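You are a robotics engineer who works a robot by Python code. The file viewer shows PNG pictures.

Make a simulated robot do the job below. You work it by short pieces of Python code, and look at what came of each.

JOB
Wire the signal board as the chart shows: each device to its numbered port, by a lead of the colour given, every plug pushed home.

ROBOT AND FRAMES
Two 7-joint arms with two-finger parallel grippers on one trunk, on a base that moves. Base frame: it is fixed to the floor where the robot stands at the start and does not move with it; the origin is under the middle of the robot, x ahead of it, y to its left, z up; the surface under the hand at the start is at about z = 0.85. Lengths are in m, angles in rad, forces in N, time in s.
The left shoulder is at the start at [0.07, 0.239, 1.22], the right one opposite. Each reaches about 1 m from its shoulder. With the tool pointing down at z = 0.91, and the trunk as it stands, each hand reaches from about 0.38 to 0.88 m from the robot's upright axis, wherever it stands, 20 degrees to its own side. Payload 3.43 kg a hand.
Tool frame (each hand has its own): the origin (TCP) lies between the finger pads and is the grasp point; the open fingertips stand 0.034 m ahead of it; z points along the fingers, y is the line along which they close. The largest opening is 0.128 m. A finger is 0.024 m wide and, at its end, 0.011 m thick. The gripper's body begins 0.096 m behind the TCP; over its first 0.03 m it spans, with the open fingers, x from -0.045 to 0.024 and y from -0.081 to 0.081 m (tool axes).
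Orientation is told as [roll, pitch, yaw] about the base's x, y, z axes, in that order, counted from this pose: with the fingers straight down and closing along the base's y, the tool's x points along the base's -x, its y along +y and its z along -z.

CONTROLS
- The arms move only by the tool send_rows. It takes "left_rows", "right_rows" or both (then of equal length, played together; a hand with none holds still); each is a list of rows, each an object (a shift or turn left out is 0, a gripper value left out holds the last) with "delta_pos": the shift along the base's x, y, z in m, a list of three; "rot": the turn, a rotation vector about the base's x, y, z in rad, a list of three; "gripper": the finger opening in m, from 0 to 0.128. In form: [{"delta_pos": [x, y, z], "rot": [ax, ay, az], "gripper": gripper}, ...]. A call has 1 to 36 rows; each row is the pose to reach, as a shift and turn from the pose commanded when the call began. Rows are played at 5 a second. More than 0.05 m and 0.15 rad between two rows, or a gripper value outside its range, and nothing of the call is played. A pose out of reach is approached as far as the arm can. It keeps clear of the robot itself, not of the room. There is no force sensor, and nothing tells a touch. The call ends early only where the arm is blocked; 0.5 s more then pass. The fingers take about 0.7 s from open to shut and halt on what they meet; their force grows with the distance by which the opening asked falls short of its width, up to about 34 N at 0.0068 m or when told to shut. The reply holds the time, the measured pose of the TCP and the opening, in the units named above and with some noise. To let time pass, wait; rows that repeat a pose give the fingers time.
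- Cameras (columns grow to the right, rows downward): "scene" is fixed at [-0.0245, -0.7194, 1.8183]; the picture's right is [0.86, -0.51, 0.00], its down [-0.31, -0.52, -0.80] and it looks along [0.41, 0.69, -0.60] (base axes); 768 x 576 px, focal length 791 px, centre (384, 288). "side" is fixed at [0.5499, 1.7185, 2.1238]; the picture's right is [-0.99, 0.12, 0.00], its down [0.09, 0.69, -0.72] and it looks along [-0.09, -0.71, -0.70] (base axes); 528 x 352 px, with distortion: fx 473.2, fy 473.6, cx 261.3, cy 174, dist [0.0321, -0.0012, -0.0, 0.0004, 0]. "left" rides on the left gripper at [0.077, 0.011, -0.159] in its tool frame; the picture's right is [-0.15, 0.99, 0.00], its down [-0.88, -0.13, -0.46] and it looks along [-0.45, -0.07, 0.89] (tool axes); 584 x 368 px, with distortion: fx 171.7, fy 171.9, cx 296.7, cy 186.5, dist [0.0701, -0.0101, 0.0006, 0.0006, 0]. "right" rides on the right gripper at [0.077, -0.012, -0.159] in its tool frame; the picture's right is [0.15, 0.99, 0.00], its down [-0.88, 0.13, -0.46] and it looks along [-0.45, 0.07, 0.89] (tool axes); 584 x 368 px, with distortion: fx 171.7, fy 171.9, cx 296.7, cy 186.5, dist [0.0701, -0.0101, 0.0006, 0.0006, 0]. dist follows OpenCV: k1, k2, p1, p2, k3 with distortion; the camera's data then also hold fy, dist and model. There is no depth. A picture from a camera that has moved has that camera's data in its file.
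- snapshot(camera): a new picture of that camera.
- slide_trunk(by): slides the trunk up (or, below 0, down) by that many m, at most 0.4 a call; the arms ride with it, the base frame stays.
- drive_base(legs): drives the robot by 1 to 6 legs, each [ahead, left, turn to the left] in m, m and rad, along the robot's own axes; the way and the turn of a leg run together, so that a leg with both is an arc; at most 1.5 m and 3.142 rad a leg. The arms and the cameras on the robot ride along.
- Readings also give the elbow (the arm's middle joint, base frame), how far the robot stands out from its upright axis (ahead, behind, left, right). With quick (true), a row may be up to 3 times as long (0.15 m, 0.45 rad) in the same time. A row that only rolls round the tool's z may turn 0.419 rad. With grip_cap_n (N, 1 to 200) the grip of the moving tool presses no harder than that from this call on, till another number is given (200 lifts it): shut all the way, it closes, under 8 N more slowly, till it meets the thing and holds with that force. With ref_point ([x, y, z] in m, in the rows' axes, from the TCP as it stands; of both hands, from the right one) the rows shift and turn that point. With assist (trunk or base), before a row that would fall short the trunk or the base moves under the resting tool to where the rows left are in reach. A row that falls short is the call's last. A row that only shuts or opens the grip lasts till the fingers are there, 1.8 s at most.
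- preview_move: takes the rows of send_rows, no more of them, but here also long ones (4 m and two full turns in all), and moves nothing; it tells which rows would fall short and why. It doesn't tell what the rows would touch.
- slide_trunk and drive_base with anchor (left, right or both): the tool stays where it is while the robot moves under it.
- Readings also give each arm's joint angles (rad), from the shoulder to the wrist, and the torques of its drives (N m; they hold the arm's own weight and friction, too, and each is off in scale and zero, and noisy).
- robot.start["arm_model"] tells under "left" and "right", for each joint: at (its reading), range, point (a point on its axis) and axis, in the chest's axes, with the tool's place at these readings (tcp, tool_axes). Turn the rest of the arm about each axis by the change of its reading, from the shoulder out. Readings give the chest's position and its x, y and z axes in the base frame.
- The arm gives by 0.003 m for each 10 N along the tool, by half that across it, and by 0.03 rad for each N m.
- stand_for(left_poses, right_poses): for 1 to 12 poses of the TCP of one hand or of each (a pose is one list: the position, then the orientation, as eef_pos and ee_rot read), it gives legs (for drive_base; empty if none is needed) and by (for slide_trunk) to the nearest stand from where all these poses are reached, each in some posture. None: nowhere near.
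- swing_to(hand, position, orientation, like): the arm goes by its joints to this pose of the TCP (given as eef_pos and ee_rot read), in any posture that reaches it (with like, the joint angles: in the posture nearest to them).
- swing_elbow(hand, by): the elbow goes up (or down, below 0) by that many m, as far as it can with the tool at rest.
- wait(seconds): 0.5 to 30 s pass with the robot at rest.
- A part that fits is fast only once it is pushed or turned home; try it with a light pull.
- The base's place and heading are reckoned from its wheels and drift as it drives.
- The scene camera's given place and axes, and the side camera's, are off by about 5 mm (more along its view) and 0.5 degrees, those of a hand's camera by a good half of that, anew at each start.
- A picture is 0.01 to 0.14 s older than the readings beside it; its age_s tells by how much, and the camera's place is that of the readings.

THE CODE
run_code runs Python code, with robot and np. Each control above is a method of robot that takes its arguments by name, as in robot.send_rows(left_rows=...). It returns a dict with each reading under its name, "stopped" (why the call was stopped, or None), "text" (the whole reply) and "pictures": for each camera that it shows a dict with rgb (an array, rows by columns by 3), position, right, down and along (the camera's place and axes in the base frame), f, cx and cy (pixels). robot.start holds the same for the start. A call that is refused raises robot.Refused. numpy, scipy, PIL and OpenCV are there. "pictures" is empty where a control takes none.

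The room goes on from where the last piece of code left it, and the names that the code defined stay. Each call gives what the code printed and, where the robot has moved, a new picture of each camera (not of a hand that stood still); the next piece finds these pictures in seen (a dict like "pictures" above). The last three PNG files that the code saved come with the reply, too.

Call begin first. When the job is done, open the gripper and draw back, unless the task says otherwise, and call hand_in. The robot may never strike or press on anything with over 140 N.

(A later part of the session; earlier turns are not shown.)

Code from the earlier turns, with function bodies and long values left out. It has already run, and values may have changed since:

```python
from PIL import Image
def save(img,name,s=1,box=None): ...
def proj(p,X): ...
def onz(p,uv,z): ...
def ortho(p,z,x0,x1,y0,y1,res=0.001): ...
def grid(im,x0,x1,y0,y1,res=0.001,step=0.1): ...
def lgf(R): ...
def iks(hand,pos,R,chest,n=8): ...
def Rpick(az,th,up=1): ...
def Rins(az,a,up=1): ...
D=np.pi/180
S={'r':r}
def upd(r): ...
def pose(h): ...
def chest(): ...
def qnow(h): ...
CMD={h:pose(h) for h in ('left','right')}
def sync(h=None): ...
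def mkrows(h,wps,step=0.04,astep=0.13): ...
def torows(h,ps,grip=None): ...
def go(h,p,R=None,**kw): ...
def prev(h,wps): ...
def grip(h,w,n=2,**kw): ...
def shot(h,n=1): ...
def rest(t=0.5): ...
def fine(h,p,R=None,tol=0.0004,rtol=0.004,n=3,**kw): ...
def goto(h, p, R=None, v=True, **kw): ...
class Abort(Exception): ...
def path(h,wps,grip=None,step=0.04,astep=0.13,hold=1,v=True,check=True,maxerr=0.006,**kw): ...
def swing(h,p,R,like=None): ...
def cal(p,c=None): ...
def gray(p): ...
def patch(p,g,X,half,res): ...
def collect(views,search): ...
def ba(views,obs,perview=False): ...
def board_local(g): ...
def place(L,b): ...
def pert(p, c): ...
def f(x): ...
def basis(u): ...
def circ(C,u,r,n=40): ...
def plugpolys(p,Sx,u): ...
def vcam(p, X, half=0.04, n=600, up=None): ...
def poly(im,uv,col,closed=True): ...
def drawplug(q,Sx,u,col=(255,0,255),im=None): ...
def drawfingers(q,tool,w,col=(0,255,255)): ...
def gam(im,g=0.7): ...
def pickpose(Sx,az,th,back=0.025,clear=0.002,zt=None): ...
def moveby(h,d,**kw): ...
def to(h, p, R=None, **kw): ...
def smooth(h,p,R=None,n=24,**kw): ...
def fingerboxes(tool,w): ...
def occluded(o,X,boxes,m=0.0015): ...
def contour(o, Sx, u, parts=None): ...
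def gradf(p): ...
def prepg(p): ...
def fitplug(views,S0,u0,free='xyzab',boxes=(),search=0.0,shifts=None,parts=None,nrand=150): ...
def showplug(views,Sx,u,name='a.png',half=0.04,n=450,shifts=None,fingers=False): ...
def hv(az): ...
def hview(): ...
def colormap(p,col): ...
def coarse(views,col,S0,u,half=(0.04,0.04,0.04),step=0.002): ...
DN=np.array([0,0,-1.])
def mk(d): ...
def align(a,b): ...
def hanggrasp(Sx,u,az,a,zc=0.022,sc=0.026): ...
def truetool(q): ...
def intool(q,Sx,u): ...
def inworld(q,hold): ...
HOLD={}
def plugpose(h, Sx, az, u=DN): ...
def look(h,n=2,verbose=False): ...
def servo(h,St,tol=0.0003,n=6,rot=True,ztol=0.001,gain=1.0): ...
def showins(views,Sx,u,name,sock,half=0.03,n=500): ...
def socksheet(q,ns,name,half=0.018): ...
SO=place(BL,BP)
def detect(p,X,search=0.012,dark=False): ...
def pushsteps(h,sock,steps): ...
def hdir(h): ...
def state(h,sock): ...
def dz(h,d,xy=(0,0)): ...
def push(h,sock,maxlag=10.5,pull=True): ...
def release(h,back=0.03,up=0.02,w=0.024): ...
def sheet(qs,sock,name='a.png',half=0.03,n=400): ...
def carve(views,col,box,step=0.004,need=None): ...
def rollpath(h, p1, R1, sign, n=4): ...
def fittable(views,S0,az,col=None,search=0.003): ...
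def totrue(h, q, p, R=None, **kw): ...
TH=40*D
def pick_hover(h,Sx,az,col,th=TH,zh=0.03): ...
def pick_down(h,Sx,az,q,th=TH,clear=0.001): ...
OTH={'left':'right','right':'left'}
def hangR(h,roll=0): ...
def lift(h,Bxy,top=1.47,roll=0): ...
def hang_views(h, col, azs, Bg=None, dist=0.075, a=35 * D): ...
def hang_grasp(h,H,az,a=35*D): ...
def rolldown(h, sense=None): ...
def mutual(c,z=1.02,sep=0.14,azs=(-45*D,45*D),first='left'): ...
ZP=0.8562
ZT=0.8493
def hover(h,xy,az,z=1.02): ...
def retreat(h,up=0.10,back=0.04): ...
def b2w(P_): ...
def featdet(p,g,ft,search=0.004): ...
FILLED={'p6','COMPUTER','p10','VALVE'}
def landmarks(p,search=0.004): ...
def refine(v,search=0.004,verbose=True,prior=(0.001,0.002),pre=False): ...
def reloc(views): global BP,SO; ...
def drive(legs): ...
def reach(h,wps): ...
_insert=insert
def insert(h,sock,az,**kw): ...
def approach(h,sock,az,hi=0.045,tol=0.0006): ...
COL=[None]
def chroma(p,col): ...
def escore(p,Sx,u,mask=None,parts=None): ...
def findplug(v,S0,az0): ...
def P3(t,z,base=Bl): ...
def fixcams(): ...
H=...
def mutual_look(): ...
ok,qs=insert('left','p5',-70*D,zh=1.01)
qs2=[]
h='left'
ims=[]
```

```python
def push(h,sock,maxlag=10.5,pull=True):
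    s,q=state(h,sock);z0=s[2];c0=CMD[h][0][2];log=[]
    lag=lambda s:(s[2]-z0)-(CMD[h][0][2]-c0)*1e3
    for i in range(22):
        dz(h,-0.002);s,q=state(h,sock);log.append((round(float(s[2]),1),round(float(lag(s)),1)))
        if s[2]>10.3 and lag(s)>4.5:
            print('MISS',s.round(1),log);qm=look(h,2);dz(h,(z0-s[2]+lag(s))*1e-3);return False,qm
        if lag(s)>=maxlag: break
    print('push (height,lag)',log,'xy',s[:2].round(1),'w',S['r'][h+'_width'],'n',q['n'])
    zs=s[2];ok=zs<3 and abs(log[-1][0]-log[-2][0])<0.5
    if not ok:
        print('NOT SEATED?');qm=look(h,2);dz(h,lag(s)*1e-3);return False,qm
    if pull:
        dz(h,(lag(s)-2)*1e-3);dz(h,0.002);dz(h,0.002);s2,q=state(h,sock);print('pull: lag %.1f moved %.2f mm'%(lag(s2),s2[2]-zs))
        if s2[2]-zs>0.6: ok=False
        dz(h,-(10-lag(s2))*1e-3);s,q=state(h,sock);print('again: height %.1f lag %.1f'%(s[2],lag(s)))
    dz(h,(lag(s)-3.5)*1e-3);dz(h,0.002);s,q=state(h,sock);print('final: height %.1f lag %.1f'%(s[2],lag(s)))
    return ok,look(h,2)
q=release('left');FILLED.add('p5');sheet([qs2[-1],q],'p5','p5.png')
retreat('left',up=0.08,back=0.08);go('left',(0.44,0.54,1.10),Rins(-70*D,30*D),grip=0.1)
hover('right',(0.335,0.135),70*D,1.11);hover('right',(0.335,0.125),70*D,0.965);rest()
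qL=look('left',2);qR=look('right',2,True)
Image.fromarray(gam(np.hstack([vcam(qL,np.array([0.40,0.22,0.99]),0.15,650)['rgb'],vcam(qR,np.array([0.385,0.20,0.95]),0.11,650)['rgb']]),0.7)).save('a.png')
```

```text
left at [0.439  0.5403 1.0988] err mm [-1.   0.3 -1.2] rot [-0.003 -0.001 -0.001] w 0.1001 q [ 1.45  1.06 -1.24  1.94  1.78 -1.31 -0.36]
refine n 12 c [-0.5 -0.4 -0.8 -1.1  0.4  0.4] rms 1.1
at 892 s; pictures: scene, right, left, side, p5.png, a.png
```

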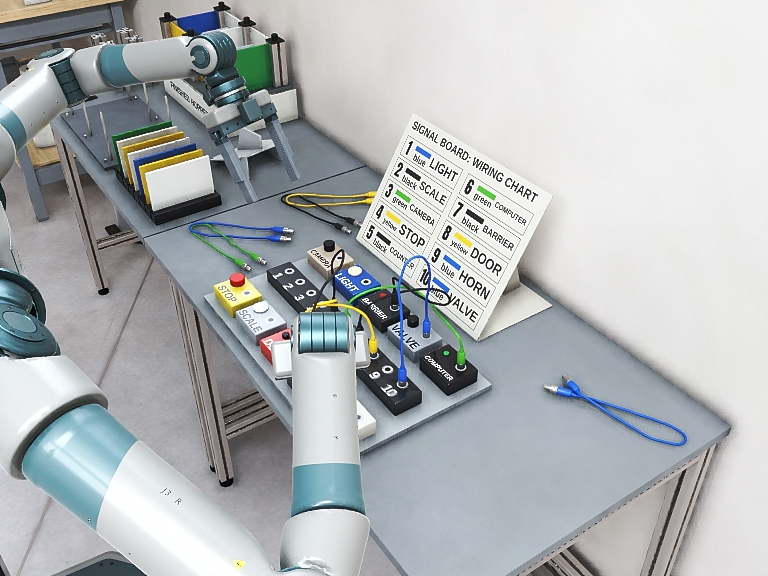

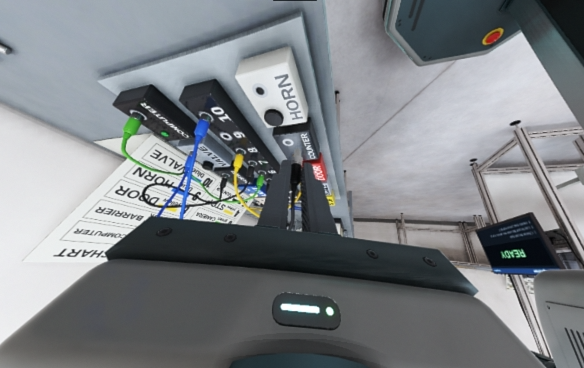

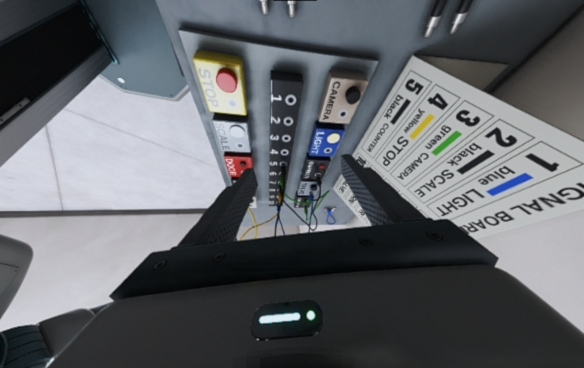

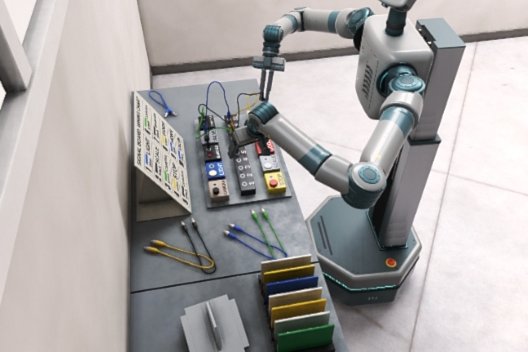

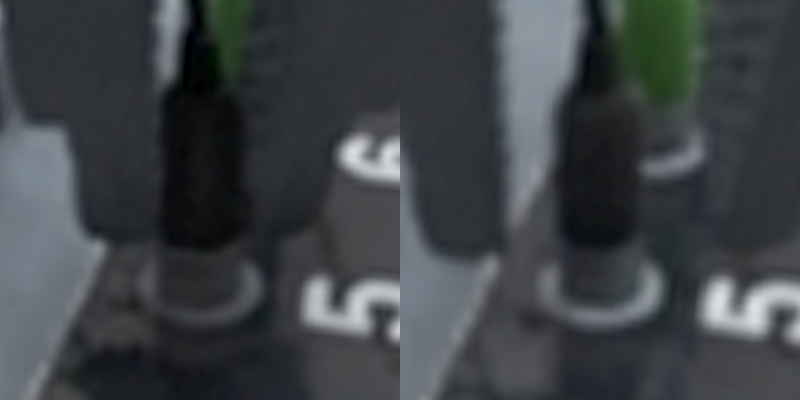

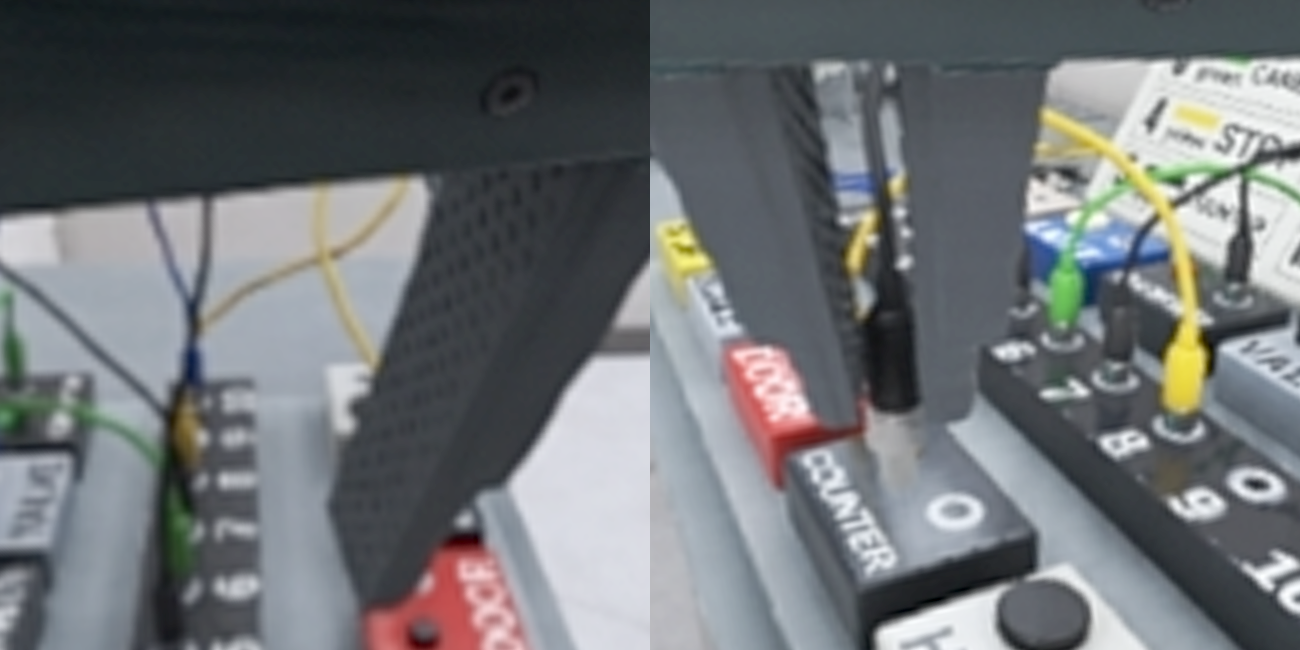

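```python
ok,qs=insert('right','COUNTER',68*D,zh=0.945)
if ok:
    moveby('right',[-0.01,-0.07,0.04],step=0.02,v=False);go('right',(0.42,-0.08,1.10),Rins(60*D,25*D))
    go('right',(0.55,-0.12,1.10),Rins(40*D,20*D),grip=0.11);rest()
    save(shot('scene',2)['rgb'],'c.png',4,(240,200,480,420))
```

```text
servo 0 n 13 e mm [ 0.21  0.94 -4.69] tilt deg [ 0.1 -0. ] c [ 0.8 -0.5  0.9  0.1  2.4 -0. ]
  servo 1 n 13 e mm [ 0.13 -0.28 -0.39] tilt deg [ 0.1 -0. ] c [ 0.5 -0.3  0.4 -0.3  2.1  1.8]
  servo 0 n 13 e mm [ 0.13 -0.28 -4.88] tilt deg [ 0.1 -0. ] c [ 0.5 -0.3  0.4 -0.3  2.1  1.8]
  servo 1 n 13 e mm [ 0.47 -0.66 -1.56] tilt deg [ 0.  -0.1] c [-0.6 -1.   0.5 -0.6  2.9 -0.8]
  servo 2 n 13 e mm [-0.01  0.04 -0.35] tilt deg [ 0.  -0.1] c [-0.2  0.4 -0.3 -0.4  2.6  1. ]
push (height,lag) [(14.9, 0.1), (13.0, 0.1), (11.7, 0.8), (10.0, 1.2), (8.3, 1.4), (7.3, 2.4), (6.3, 3.5), (4.2, 3.3), (1.7, 2.9), (1.8, 4.9), (1.7, 6.9), (1.5, 8.7), (1.1, 10.2), (0.5, 11.6)] xy [0.6 0.5] w 0.0125 n 9
NOT SEATED?
at 908 s; pictures: scene, right, side, COUNTER.png
```

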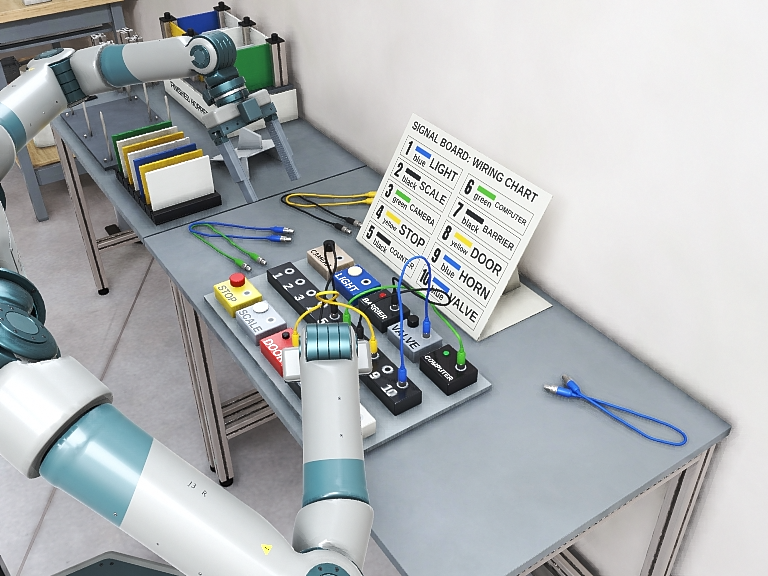

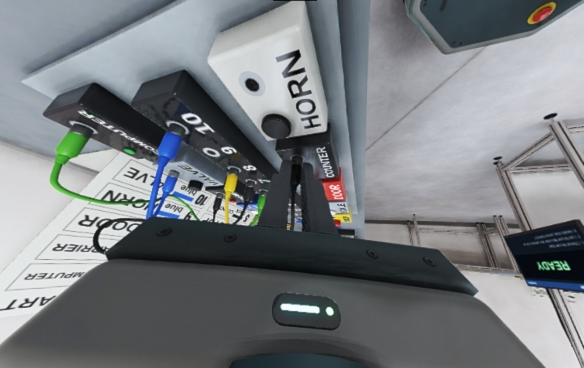

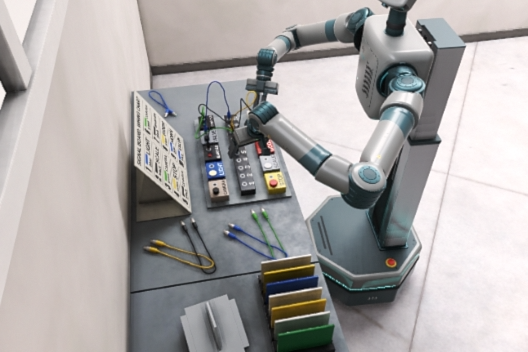

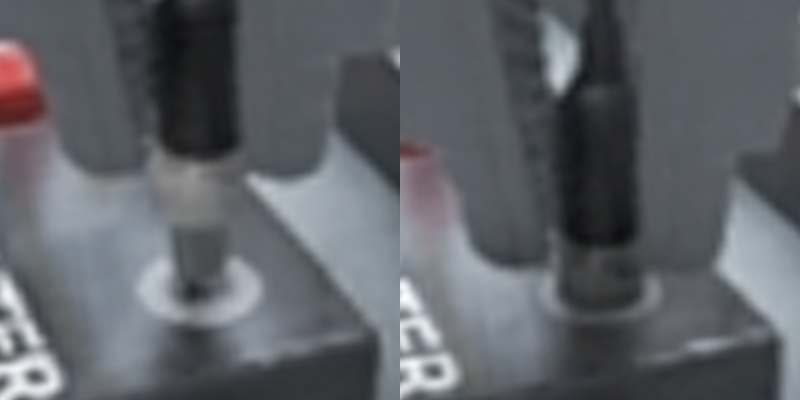

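```python
def manual(h,sock,steps):
    qs2=[]
    for dd in steps:
        if dd: dz(h,dd)
        q=look(h,2);qs2.append(q);s=(inworld(q,HOLD[h])[0]-SO[sock])*1e3
        print(dd,s.round(2),q['n'],S['r'][h+'_width'],np.round(S['r'][h+'_joint torques'],1))
    ims=[]
    for q in qs2:
        w=vcam(q,SO[sock]+[0,0,0.016],0.03,400)
        for zz in (0.010,0.033): poly(w['rgb'],proj(w,circ(SO[sock]+[0,0,zz],DN,0.0069)),(255,255,0))
        ims.append(w['rgb'][:,100:300])
    Image.fromarray(gam(np.hstack(ims),0.6)).save('a.png');return qs2
qs2=manual('right','COUNTER',(0,0.002,-0.010,0.005,0.002))
```

```text
0 [0.59 0.54 0.48] 9 0.0125 [13.3  6.2  9.3  4.5 -0.5  0.6  0.2]
0.002 [0.58 0.54 0.52] 9 0.0125 [15.1  6.2 11.7  5.3 -0.4  1.2  0.2]
-0.01 [0.5  0.42 0.48] 9 0.0125 [ 7.4  8.   4.7  0.5 -0.8 -1.2  0.1]
0.005 [0.59 0.48 0.4 ] 9 0.0125 [12.1  7.4  8.3  2.1 -1.  -0.1  0.1]
0.002 [0.59 0.49 0.47] 9 0.0125 [13.2  6.4  9.9  3.9 -0.8  0.6  0.2]
at 912 s; pictures: scene, side, a.png
```

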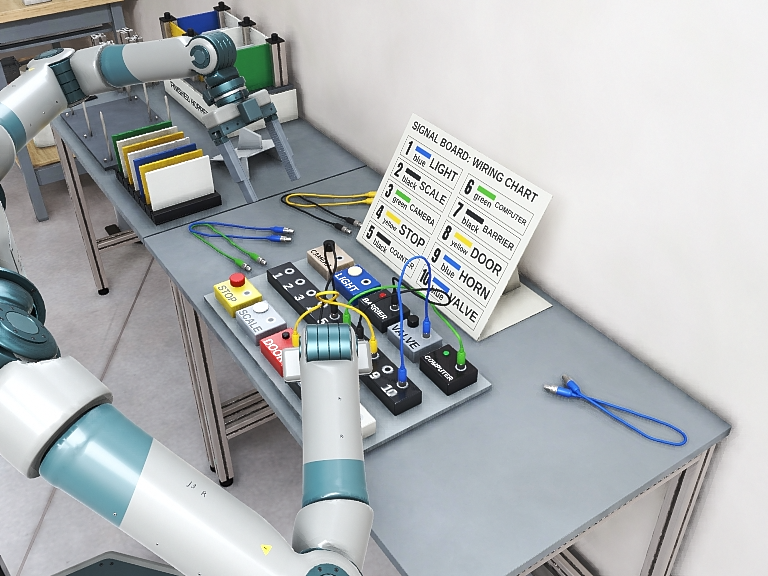

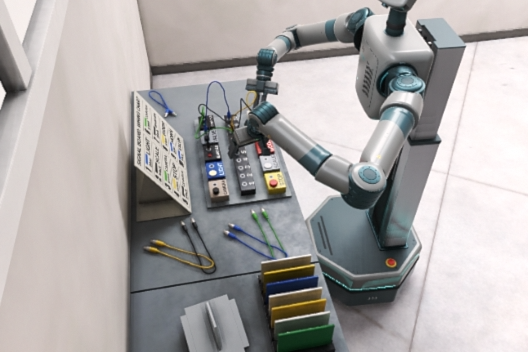

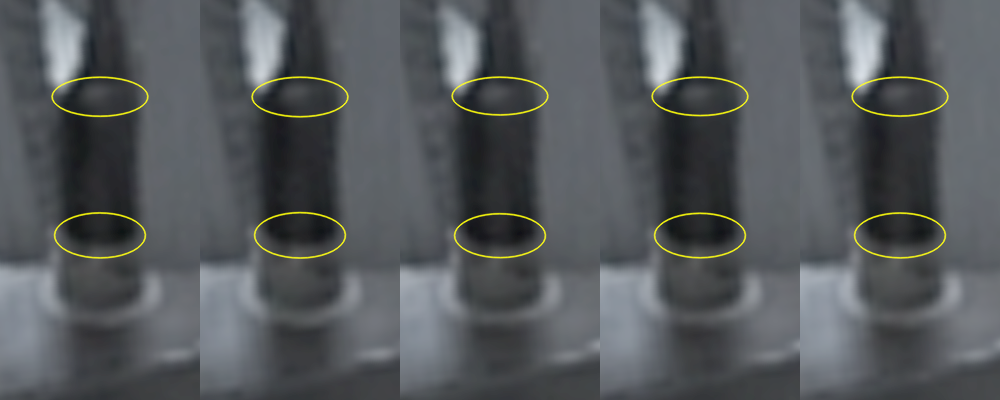

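```python
q=release('right');FILLED.add('COUNTER');sheet([qs2[-1],q],'COUNTER','COUNTER.png')
moveby('right',[-0.01,-0.07,0.04],step=0.02,v=False);go('right',(0.42,-0.08,1.12),Rins(60*D,25*D),v=False)
save(shot('scene',2)['rgb'],'c.png',4,(240,200,480,420))
go('left',(0.36,0.64,1.16),Rins(-50*D,20*D),v=False)
drive([[0.14,-0.13,0]])
vs=[]
for h,p,R in (('left',(0.48,0.50,1.14),Rins(-30*D,10*D)),('right',(0.56,-0.10,1.10),Rins(60*D,10*D)),('left',(0.52,0.52,1.12),Rins(-70*D,20*D)),('right',(0.66,-0.06,1.04),Rins(80*D,10*D))):
    go(h,p,R,grip=0.12,v=False);rest();vs.append(shot(h,2))
reloc(vs)
go('right',(0.735,0.0,0.96),Rins(95*D,5*D),grip=0.08);rest();qa=look('right',3,True)
w=vcam(qa,np.array([0.735,-0.02,ZP]),0.06,700,up=[1,0,0]);Image.fromarray(gam(w['rgb'],0.8)).save('a.png')
```

```text
[-0.0108, 0.1525, -0.004] []
reloc [30, 7, 17, 7] [ 2.7 -0.6  0.7  2.7]
reloc [30, 7, 17, 7] [ 0.  -0.   0.2 -0. ]
right at [0.7364 0.     0.959 ] err mm [ 1.4  0.  -1. ] rot [-0.003  0.003  0.002] w 0.0805 q [ 1.34  0.37 -1.25  1.14  1.35 -1.64 -0.94]
refine n 3 c [ 0.3 -0.2 -0.   0.3  0.4 -0.1] rms 0.9
at 934 s; pictures: scene, right, left, side, COUNTER.png, c.png, a.png
```

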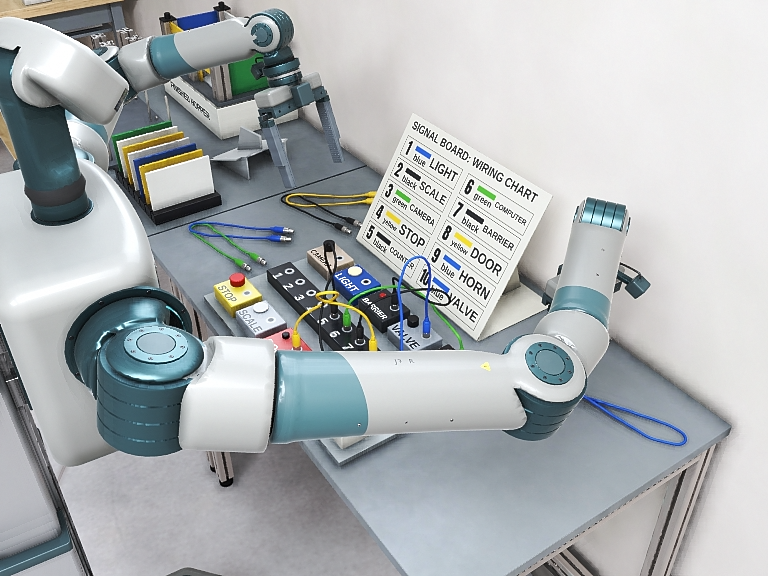

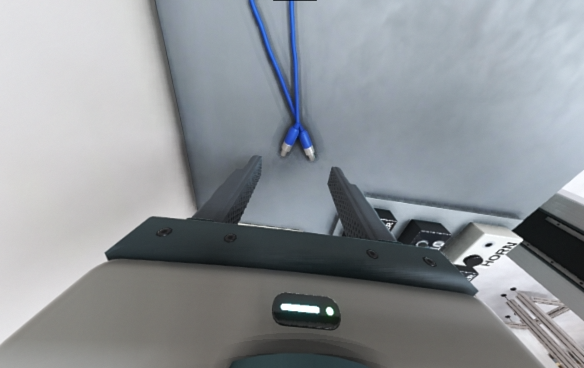

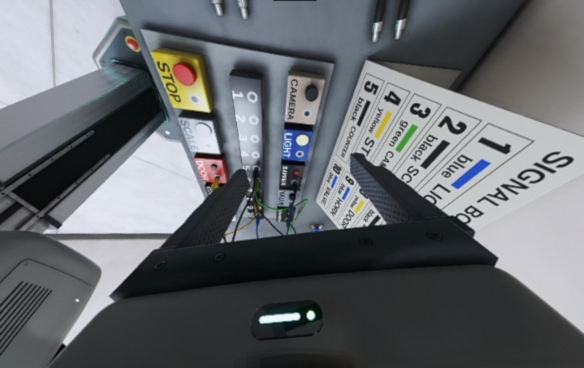

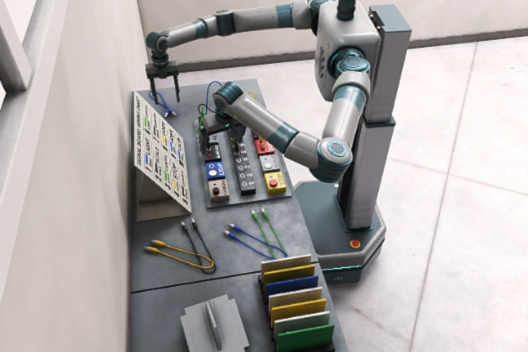

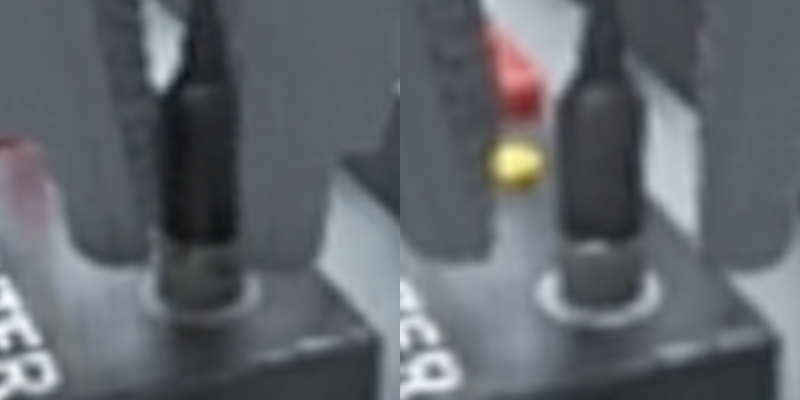

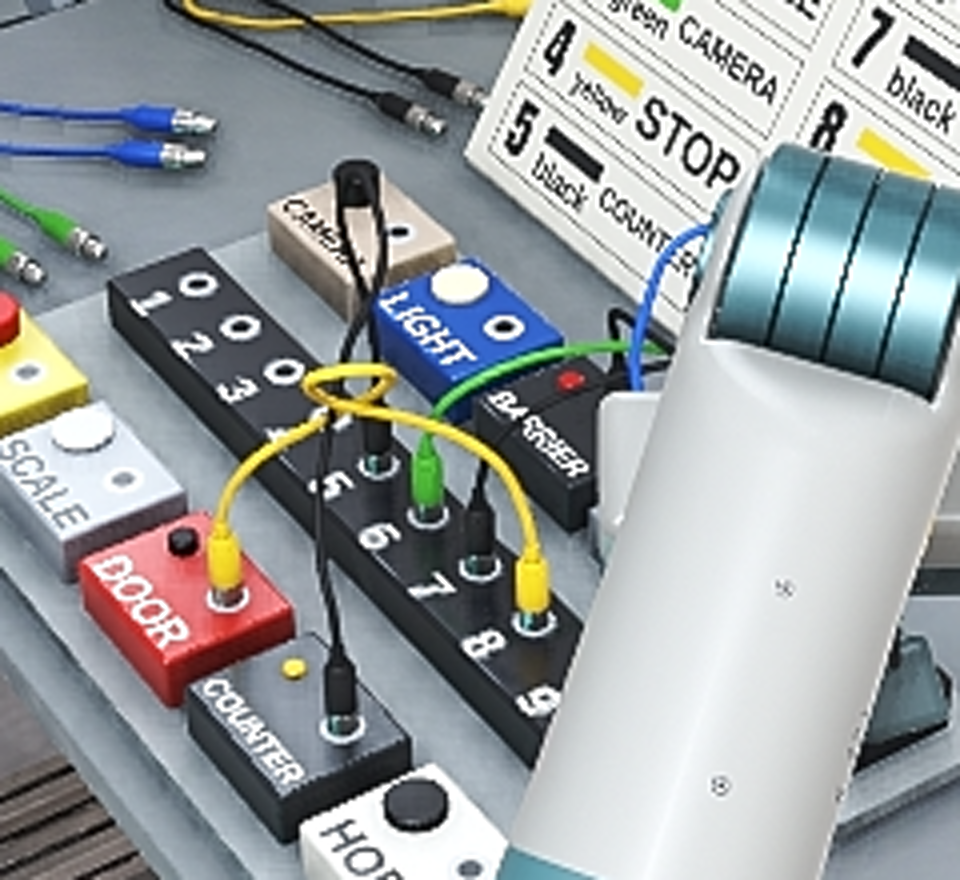

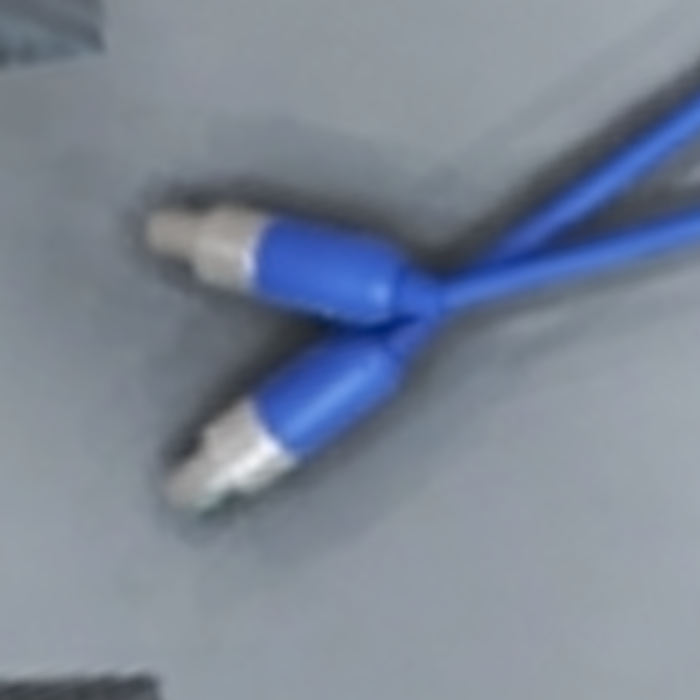

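```python
COL[0]='blue'
c0=onz(w,(200,240),ZP);cU=onz(w,(215,463),ZP)
ST,aT=findplug([qa],c0,78*D);SU,aU=findplug([qa],cU,125*D);print(ST,aT/D,SU,aU/D)
Rv=Rins(aT,0);pv=ST+0.0045*hv(aT);pv[2]=ZT+0.002+0.034
w2=vcam(qa,(ST+SU)/2,0.05,500,up=[1,0,0]);drawplug(w2,ST,hv(aT));drawplug(w2,SU,hv(aU));c=pv.copy();c[2]=ZP;e=hv(aT+np.pi/2)
for s in (1,-1): poly(w2['rgb'],proj(w2,np.array([c+a*0.012*hv(aT)+s*b*e for a,b in ((1,.0105),(1,.0215),(-1,.0215),(-1,.0105))])),(0,255,255))
Image.fromarray(gam(w2['rgb'],0.8)).save('a.png')
print(prev('right',[(pv+[0,0,0.03],Rv),(pv,Rv),(pv+[0,0,0.04],Rv),((0.66,-0.01,0.93),Rins(110*D,0)),((0.66,-0.01,0.886),Rins(110*D,0))]))
```

```text
[0.753  0.0043 0.8562] 77.71370919863777 [0.7158 0.001  0.8562] 126.29417200137465
every row is in reach
at 934 s; pictures: scene, side, a.png
```

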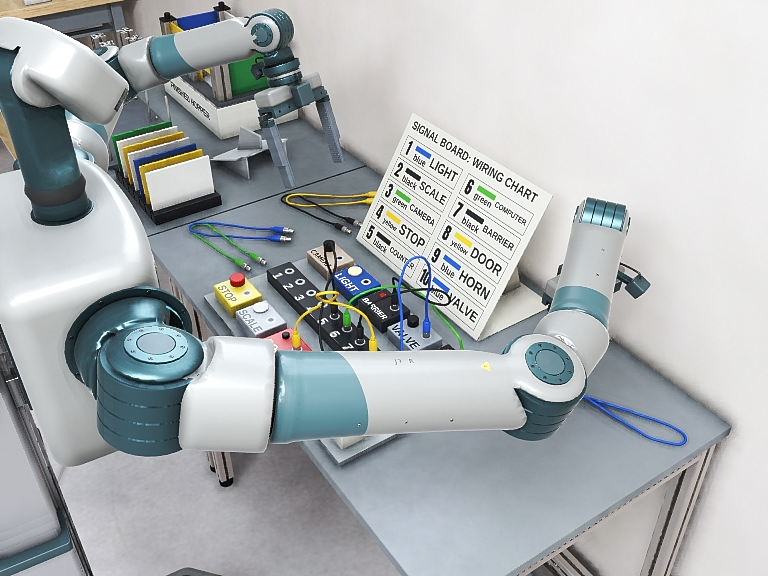

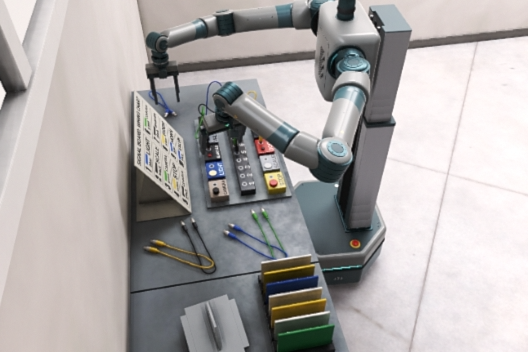

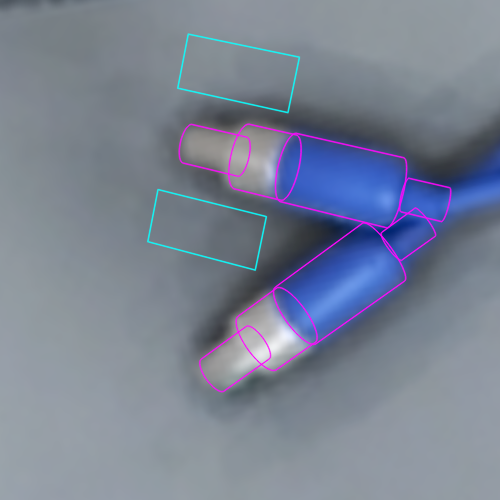

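```python
totrue('right',qa,pv+[0,0,0.03],Rv,grip=0.021,step=0.02,v=False);q=look('right',1)
totrue('right',q,pv+[0,0,0.015],Rv,step=0.01,v=False);q=look('right',1);print((pv-truetool(q)[0])*1e3)
totrue('right',q,pv,Rv,step=0.004,v=False);q0=look('right',1);print((pv-truetool(q0)[0])*1e3)
upd(robot.send_rows(right_rows=[{'gripper':w} for w in (0.017,0.013,0.008,0.0,0.0)]));rest();print(S['r']['right_width'])
z0=CMD['right'][0][2]
moveby('right',[0,0,0.04],step=0.01,v=False)
go('right',(0.655,-0.02,z0+0.04),Rins(115*D,0),step=0.012,astep=0.08);go('right',(0.655,-0.02,z0+0.002),step=0.008)
grip('right',0.018,3);grip('right',0.03,2);moveby('right',[0,0,0.06],step=0.015,v=False)
go('right',(0.69,0.0,0.97),Rins(100*D,5*D),grip=0.11);rest();qa=look('right',3,True)
Bx=(0.56,0.88,-0.24,0.08)
Image.fromarray(grid(ortho(qa,ZP,*Bx,res=0.0005),*Bx,res=0.0005,step=0.05)).save('a.png')
```

```text
[  1.0284   1.187  -16.0333]
[-1.656   0.4229 -0.0442]
0.0126
right at [ 0.6552 -0.0191  0.9239] err mm [ 0.2  0.9 -1.8] rot [0.001 0.002 0.002] w 0.0126 q [ 1.29  0.52 -1.34  1.52  1.32 -1.64 -1.05]
right at [ 0.653  -0.0178  0.8865] err mm [-2.   2.2 -1.2] rot [0.001 0.002 0.002] w 0.0126 q [ 1.24  0.52 -1.35  1.5   1.28 -1.6  -1.06]
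right at [0.6885 0.0042 0.9711] err mm [-1.5  4.2  1.1] rot [ 0.001 -0.001 -0.001] w 0.1098 q [ 1.33  0.46 -1.26  1.39  1.38 -1.66 -0.87]
refine n 3 c [-0.7  0.8  0.2  1.1 -0.2  0.2] rms 1.0
at 950 s; pictures: scene, right, side, a.png
```

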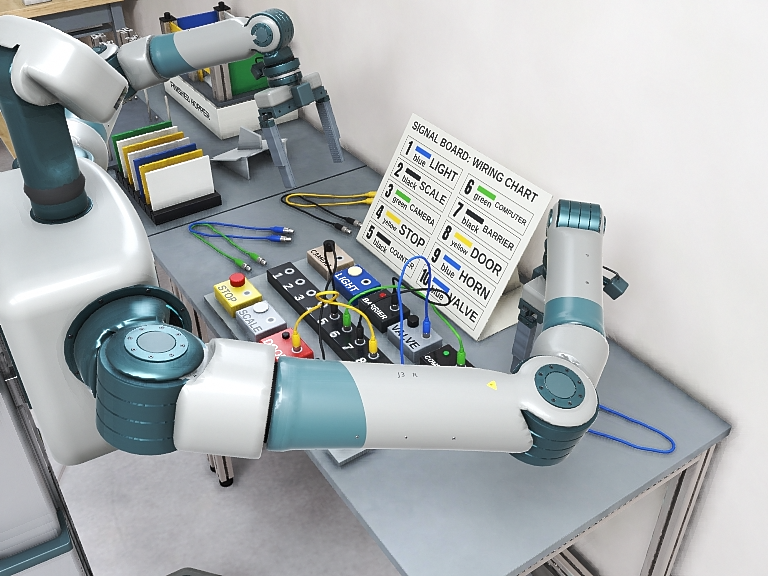

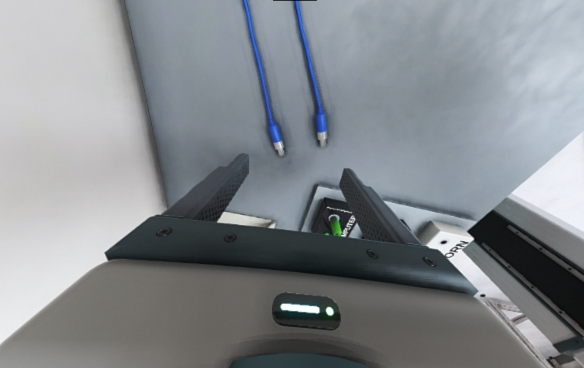

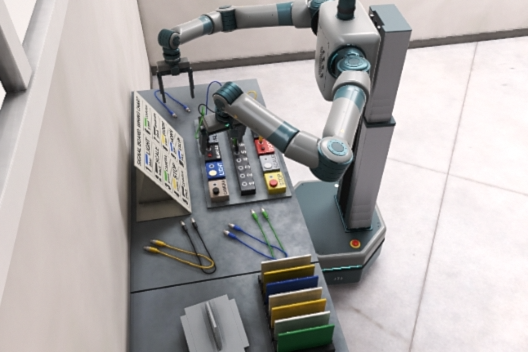

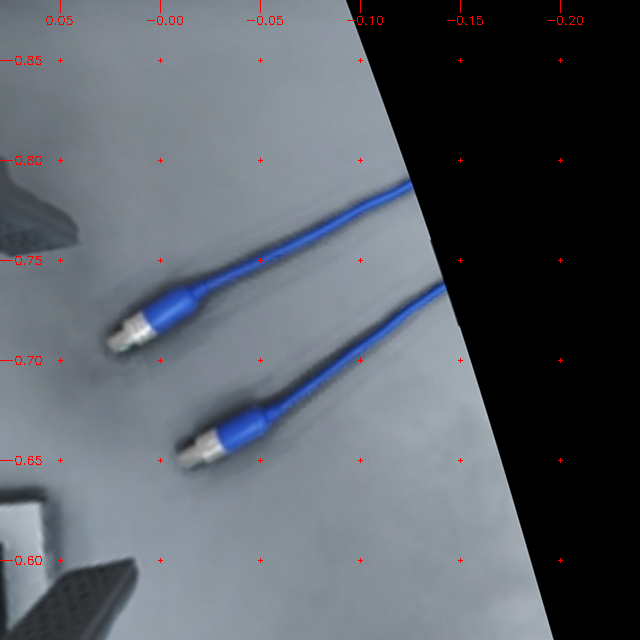

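```python
Sx,az=findplug([qa],(0.655,-0.02),115*D);print(Sx,az/D)
pp,Rp=pickpose(Sx,az,TH,clear=0.001)
go('right',(0.66,-0.06,1.06),None,grip=0.026,v=False)
wp=rollpath('right',pp+[0,0,0.16],Rp,1,n=5);t=prev('right',wp+[(pp,Rp)]);print(t)
if 'every row' in t:
    path('right',wp,grip=0.026)
    Sx,az,qh=pick_hover('right',Sx,az,'blue')
    q0,q1=pick_down('right',Sx+0.0005*hv(az),az,qh)
    showplug([qh,q0,q1],*inworld(q1,HOLD['right']),half=0.035,n=400,fingers=True)
```

```text
[ 0.6559 -0.0226  0.8562] 118.4666285241799
every row is in reach
right at [ 0.6772 -0.0604  1.0392] err mm [ 0.7  0.3 -2.1] rot [0.004 0.002 0.001] w 0.0258 q [ 1.31  0.55 -1.1   0.93  2.08 -1.8   1.54]
refine n 7 c [-2.1 -0.   0.2  2.6 -1.   1.5] rms 0.7
fit [ 0.6563 -0.0215  0.8562] 118.3 moved mm [0.5 1.  0. ]
pick err mm [ 0.7  0.9 -1. ] n 2
w 0.0124
hold [ 0.0078 -0.0006  0.0499] [0.6413 0.0064 0.7673]
at 964 s; pictures: scene, right, side, a.png
```

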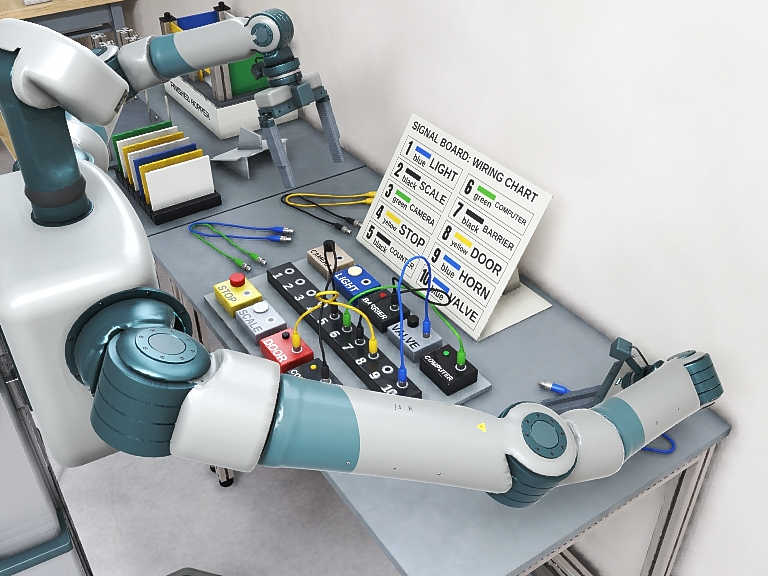

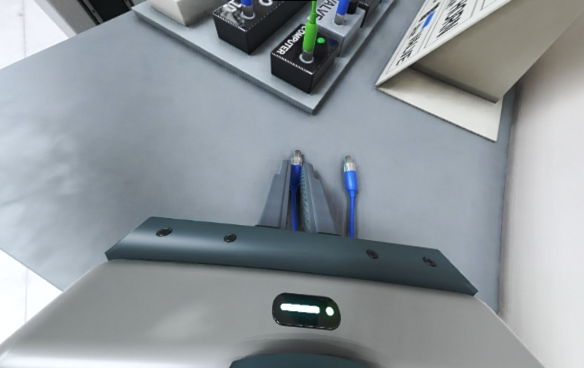

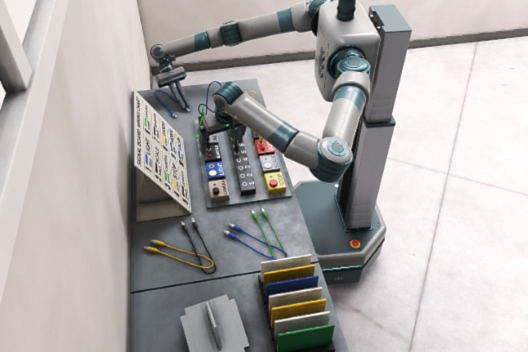

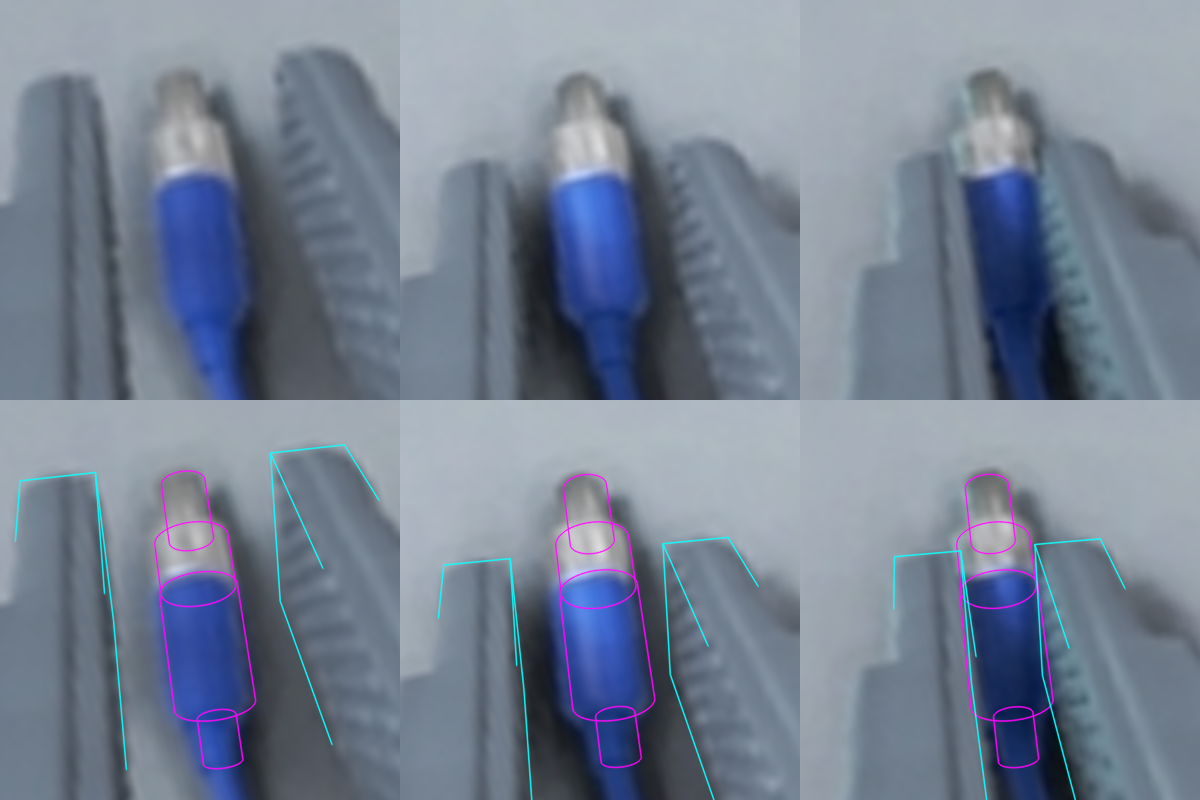

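```python
import inspect
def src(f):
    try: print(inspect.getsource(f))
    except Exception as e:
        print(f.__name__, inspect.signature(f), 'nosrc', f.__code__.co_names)
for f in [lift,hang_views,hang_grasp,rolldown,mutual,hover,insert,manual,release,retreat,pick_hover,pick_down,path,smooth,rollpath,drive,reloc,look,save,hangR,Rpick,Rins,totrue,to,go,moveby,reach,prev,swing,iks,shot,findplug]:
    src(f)
print(pose('right'),pose('left'))
print({k:np.round(v,4) for k,v in SO.items()})
```

```text
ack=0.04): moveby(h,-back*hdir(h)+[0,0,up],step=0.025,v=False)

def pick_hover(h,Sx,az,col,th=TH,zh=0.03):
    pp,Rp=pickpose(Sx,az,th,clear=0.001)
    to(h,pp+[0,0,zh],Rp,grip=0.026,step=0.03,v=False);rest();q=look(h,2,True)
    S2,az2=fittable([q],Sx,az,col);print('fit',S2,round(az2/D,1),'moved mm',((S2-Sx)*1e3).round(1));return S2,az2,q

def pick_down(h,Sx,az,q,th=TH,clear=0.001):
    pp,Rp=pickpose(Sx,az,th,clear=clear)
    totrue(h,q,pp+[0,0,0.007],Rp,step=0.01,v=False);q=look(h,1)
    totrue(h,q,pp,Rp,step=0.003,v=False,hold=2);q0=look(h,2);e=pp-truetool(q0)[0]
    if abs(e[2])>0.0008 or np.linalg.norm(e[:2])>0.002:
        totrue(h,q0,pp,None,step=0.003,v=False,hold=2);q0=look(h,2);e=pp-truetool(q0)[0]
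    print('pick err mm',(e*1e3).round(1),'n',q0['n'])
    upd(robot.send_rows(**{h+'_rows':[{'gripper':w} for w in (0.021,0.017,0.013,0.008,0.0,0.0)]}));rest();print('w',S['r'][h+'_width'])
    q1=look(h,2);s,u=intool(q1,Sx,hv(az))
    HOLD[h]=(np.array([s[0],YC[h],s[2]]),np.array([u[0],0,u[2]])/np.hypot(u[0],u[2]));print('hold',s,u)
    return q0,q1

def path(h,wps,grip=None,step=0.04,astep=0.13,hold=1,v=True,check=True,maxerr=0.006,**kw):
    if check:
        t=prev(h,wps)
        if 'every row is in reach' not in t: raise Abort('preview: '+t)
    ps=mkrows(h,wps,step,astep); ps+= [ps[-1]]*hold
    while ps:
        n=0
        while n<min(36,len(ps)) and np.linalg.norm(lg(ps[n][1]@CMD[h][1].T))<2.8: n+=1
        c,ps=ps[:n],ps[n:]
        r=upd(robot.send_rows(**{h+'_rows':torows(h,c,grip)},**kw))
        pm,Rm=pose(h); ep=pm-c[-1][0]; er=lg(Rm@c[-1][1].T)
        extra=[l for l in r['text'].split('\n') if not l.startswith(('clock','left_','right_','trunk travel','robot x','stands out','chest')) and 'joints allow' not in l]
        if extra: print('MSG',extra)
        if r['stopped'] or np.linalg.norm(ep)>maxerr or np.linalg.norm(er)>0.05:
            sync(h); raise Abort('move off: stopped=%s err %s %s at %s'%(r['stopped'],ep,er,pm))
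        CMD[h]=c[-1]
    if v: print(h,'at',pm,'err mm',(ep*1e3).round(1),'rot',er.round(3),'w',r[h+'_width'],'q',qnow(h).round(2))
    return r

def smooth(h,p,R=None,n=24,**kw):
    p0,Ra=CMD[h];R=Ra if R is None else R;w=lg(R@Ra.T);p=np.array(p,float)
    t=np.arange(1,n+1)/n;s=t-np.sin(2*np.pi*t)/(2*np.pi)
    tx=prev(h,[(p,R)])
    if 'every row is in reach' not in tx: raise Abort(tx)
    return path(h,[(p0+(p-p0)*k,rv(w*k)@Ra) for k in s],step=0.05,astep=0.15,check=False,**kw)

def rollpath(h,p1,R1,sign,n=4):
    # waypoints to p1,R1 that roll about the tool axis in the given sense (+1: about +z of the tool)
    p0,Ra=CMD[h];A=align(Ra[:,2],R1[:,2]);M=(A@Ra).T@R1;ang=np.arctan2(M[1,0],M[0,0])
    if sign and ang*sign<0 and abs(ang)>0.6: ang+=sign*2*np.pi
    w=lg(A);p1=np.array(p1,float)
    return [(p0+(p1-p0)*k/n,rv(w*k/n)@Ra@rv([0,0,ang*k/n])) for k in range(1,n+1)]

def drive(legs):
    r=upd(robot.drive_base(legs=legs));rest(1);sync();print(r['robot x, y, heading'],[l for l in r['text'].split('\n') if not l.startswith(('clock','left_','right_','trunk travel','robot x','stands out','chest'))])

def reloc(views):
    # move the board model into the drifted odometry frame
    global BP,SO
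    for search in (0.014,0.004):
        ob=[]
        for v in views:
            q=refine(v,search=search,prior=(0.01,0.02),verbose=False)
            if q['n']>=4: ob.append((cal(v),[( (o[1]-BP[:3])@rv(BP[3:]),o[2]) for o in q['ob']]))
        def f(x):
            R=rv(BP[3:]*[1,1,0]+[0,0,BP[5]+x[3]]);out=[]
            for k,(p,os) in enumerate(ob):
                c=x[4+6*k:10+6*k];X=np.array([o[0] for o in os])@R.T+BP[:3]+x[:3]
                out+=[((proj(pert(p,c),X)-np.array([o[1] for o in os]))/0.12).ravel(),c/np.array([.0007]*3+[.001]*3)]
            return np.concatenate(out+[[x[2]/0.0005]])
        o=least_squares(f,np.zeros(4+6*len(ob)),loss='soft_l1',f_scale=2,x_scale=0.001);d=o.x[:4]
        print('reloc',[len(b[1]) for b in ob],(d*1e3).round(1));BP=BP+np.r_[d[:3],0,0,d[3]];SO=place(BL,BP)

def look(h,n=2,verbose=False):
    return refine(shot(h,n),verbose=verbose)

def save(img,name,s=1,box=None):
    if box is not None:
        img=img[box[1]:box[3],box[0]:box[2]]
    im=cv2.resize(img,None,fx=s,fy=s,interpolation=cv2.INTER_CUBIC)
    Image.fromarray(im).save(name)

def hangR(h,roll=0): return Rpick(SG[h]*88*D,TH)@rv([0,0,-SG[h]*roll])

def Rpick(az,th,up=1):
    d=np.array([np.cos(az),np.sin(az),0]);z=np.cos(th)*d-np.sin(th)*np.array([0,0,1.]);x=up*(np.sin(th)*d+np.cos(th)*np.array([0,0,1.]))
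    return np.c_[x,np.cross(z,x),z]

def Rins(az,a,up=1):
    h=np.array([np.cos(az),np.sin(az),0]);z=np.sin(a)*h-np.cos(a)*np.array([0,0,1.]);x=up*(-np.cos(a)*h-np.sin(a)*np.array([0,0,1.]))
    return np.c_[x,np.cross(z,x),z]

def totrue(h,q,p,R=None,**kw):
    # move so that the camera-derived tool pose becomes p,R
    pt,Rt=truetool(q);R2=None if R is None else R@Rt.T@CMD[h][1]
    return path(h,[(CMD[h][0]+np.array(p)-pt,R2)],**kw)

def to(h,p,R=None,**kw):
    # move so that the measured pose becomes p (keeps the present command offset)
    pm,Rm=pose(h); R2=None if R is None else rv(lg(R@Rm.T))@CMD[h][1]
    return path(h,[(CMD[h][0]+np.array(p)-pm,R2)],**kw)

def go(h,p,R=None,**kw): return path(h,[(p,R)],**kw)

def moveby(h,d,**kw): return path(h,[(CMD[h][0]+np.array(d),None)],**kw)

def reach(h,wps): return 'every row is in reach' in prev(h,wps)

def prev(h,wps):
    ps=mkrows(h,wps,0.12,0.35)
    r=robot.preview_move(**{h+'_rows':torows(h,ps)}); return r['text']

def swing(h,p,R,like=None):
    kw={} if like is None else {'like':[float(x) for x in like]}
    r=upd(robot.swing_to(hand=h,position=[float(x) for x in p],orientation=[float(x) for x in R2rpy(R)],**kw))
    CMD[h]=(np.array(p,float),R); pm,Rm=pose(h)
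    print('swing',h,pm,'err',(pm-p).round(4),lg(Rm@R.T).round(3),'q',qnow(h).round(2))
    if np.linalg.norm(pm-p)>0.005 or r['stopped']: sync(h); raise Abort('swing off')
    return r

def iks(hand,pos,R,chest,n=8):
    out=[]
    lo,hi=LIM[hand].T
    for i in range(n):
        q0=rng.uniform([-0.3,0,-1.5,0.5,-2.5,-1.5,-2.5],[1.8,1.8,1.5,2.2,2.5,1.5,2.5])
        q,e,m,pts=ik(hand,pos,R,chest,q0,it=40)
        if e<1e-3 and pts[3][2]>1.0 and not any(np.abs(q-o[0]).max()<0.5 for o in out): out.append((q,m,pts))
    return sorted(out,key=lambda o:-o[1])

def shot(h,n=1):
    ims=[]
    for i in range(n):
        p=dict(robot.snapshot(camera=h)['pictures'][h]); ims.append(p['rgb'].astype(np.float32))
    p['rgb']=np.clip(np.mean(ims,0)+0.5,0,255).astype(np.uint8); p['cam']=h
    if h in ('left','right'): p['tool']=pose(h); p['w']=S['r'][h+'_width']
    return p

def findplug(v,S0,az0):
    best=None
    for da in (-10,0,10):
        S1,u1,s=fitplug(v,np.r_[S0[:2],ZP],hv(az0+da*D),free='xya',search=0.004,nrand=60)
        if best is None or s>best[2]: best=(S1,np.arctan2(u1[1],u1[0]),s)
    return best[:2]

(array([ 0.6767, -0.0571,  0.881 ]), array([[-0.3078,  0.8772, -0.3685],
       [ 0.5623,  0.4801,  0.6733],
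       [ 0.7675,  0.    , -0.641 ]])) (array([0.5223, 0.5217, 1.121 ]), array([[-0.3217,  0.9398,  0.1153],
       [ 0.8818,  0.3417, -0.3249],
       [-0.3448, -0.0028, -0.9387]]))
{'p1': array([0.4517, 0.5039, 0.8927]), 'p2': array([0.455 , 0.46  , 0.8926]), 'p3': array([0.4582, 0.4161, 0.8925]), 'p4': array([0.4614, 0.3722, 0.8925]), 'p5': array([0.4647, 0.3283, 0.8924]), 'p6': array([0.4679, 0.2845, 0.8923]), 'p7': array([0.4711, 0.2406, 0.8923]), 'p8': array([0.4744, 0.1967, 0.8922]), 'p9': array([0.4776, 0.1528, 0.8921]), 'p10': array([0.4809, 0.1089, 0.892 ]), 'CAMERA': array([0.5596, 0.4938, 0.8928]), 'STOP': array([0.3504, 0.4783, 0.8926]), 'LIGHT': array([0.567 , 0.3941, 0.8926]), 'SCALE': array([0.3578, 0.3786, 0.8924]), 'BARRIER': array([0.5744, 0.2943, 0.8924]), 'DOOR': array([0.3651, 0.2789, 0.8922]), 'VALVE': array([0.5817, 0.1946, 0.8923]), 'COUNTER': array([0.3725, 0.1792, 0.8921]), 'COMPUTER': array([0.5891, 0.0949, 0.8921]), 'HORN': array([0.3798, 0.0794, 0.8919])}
at 964 s; pictures: none, as the robot has not moved
```

```python
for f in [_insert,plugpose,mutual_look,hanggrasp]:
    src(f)
s1=shot('scene',2);s2=shot('side',2);s3=shot('right',1)
save(s1['rgb'],'a.png',1.5);save(s2['rgb'],'b.png',2);save(s3['rgb'],'c.png',2)
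```

```text
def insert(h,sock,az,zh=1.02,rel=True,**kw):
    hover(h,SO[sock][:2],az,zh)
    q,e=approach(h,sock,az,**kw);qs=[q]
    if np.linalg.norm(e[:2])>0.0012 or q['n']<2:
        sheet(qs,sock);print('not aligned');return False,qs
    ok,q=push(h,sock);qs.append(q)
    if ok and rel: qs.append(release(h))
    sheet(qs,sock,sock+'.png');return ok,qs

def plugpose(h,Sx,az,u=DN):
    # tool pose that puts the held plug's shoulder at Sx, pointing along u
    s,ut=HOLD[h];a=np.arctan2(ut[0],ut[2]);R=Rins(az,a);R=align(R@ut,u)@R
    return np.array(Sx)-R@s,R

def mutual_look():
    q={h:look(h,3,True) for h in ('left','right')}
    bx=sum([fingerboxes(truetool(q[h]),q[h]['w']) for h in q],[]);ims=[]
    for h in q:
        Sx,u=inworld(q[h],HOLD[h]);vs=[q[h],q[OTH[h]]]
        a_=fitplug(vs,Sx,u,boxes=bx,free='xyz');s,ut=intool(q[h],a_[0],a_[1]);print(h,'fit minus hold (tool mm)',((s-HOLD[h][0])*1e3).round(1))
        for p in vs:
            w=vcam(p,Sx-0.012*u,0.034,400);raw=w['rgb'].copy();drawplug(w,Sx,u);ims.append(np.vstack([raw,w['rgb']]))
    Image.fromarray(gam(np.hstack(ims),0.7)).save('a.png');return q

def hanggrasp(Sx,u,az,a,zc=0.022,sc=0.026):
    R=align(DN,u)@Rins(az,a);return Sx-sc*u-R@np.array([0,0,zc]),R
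at 964 s; pictures: a.png, b.png, c.png
```

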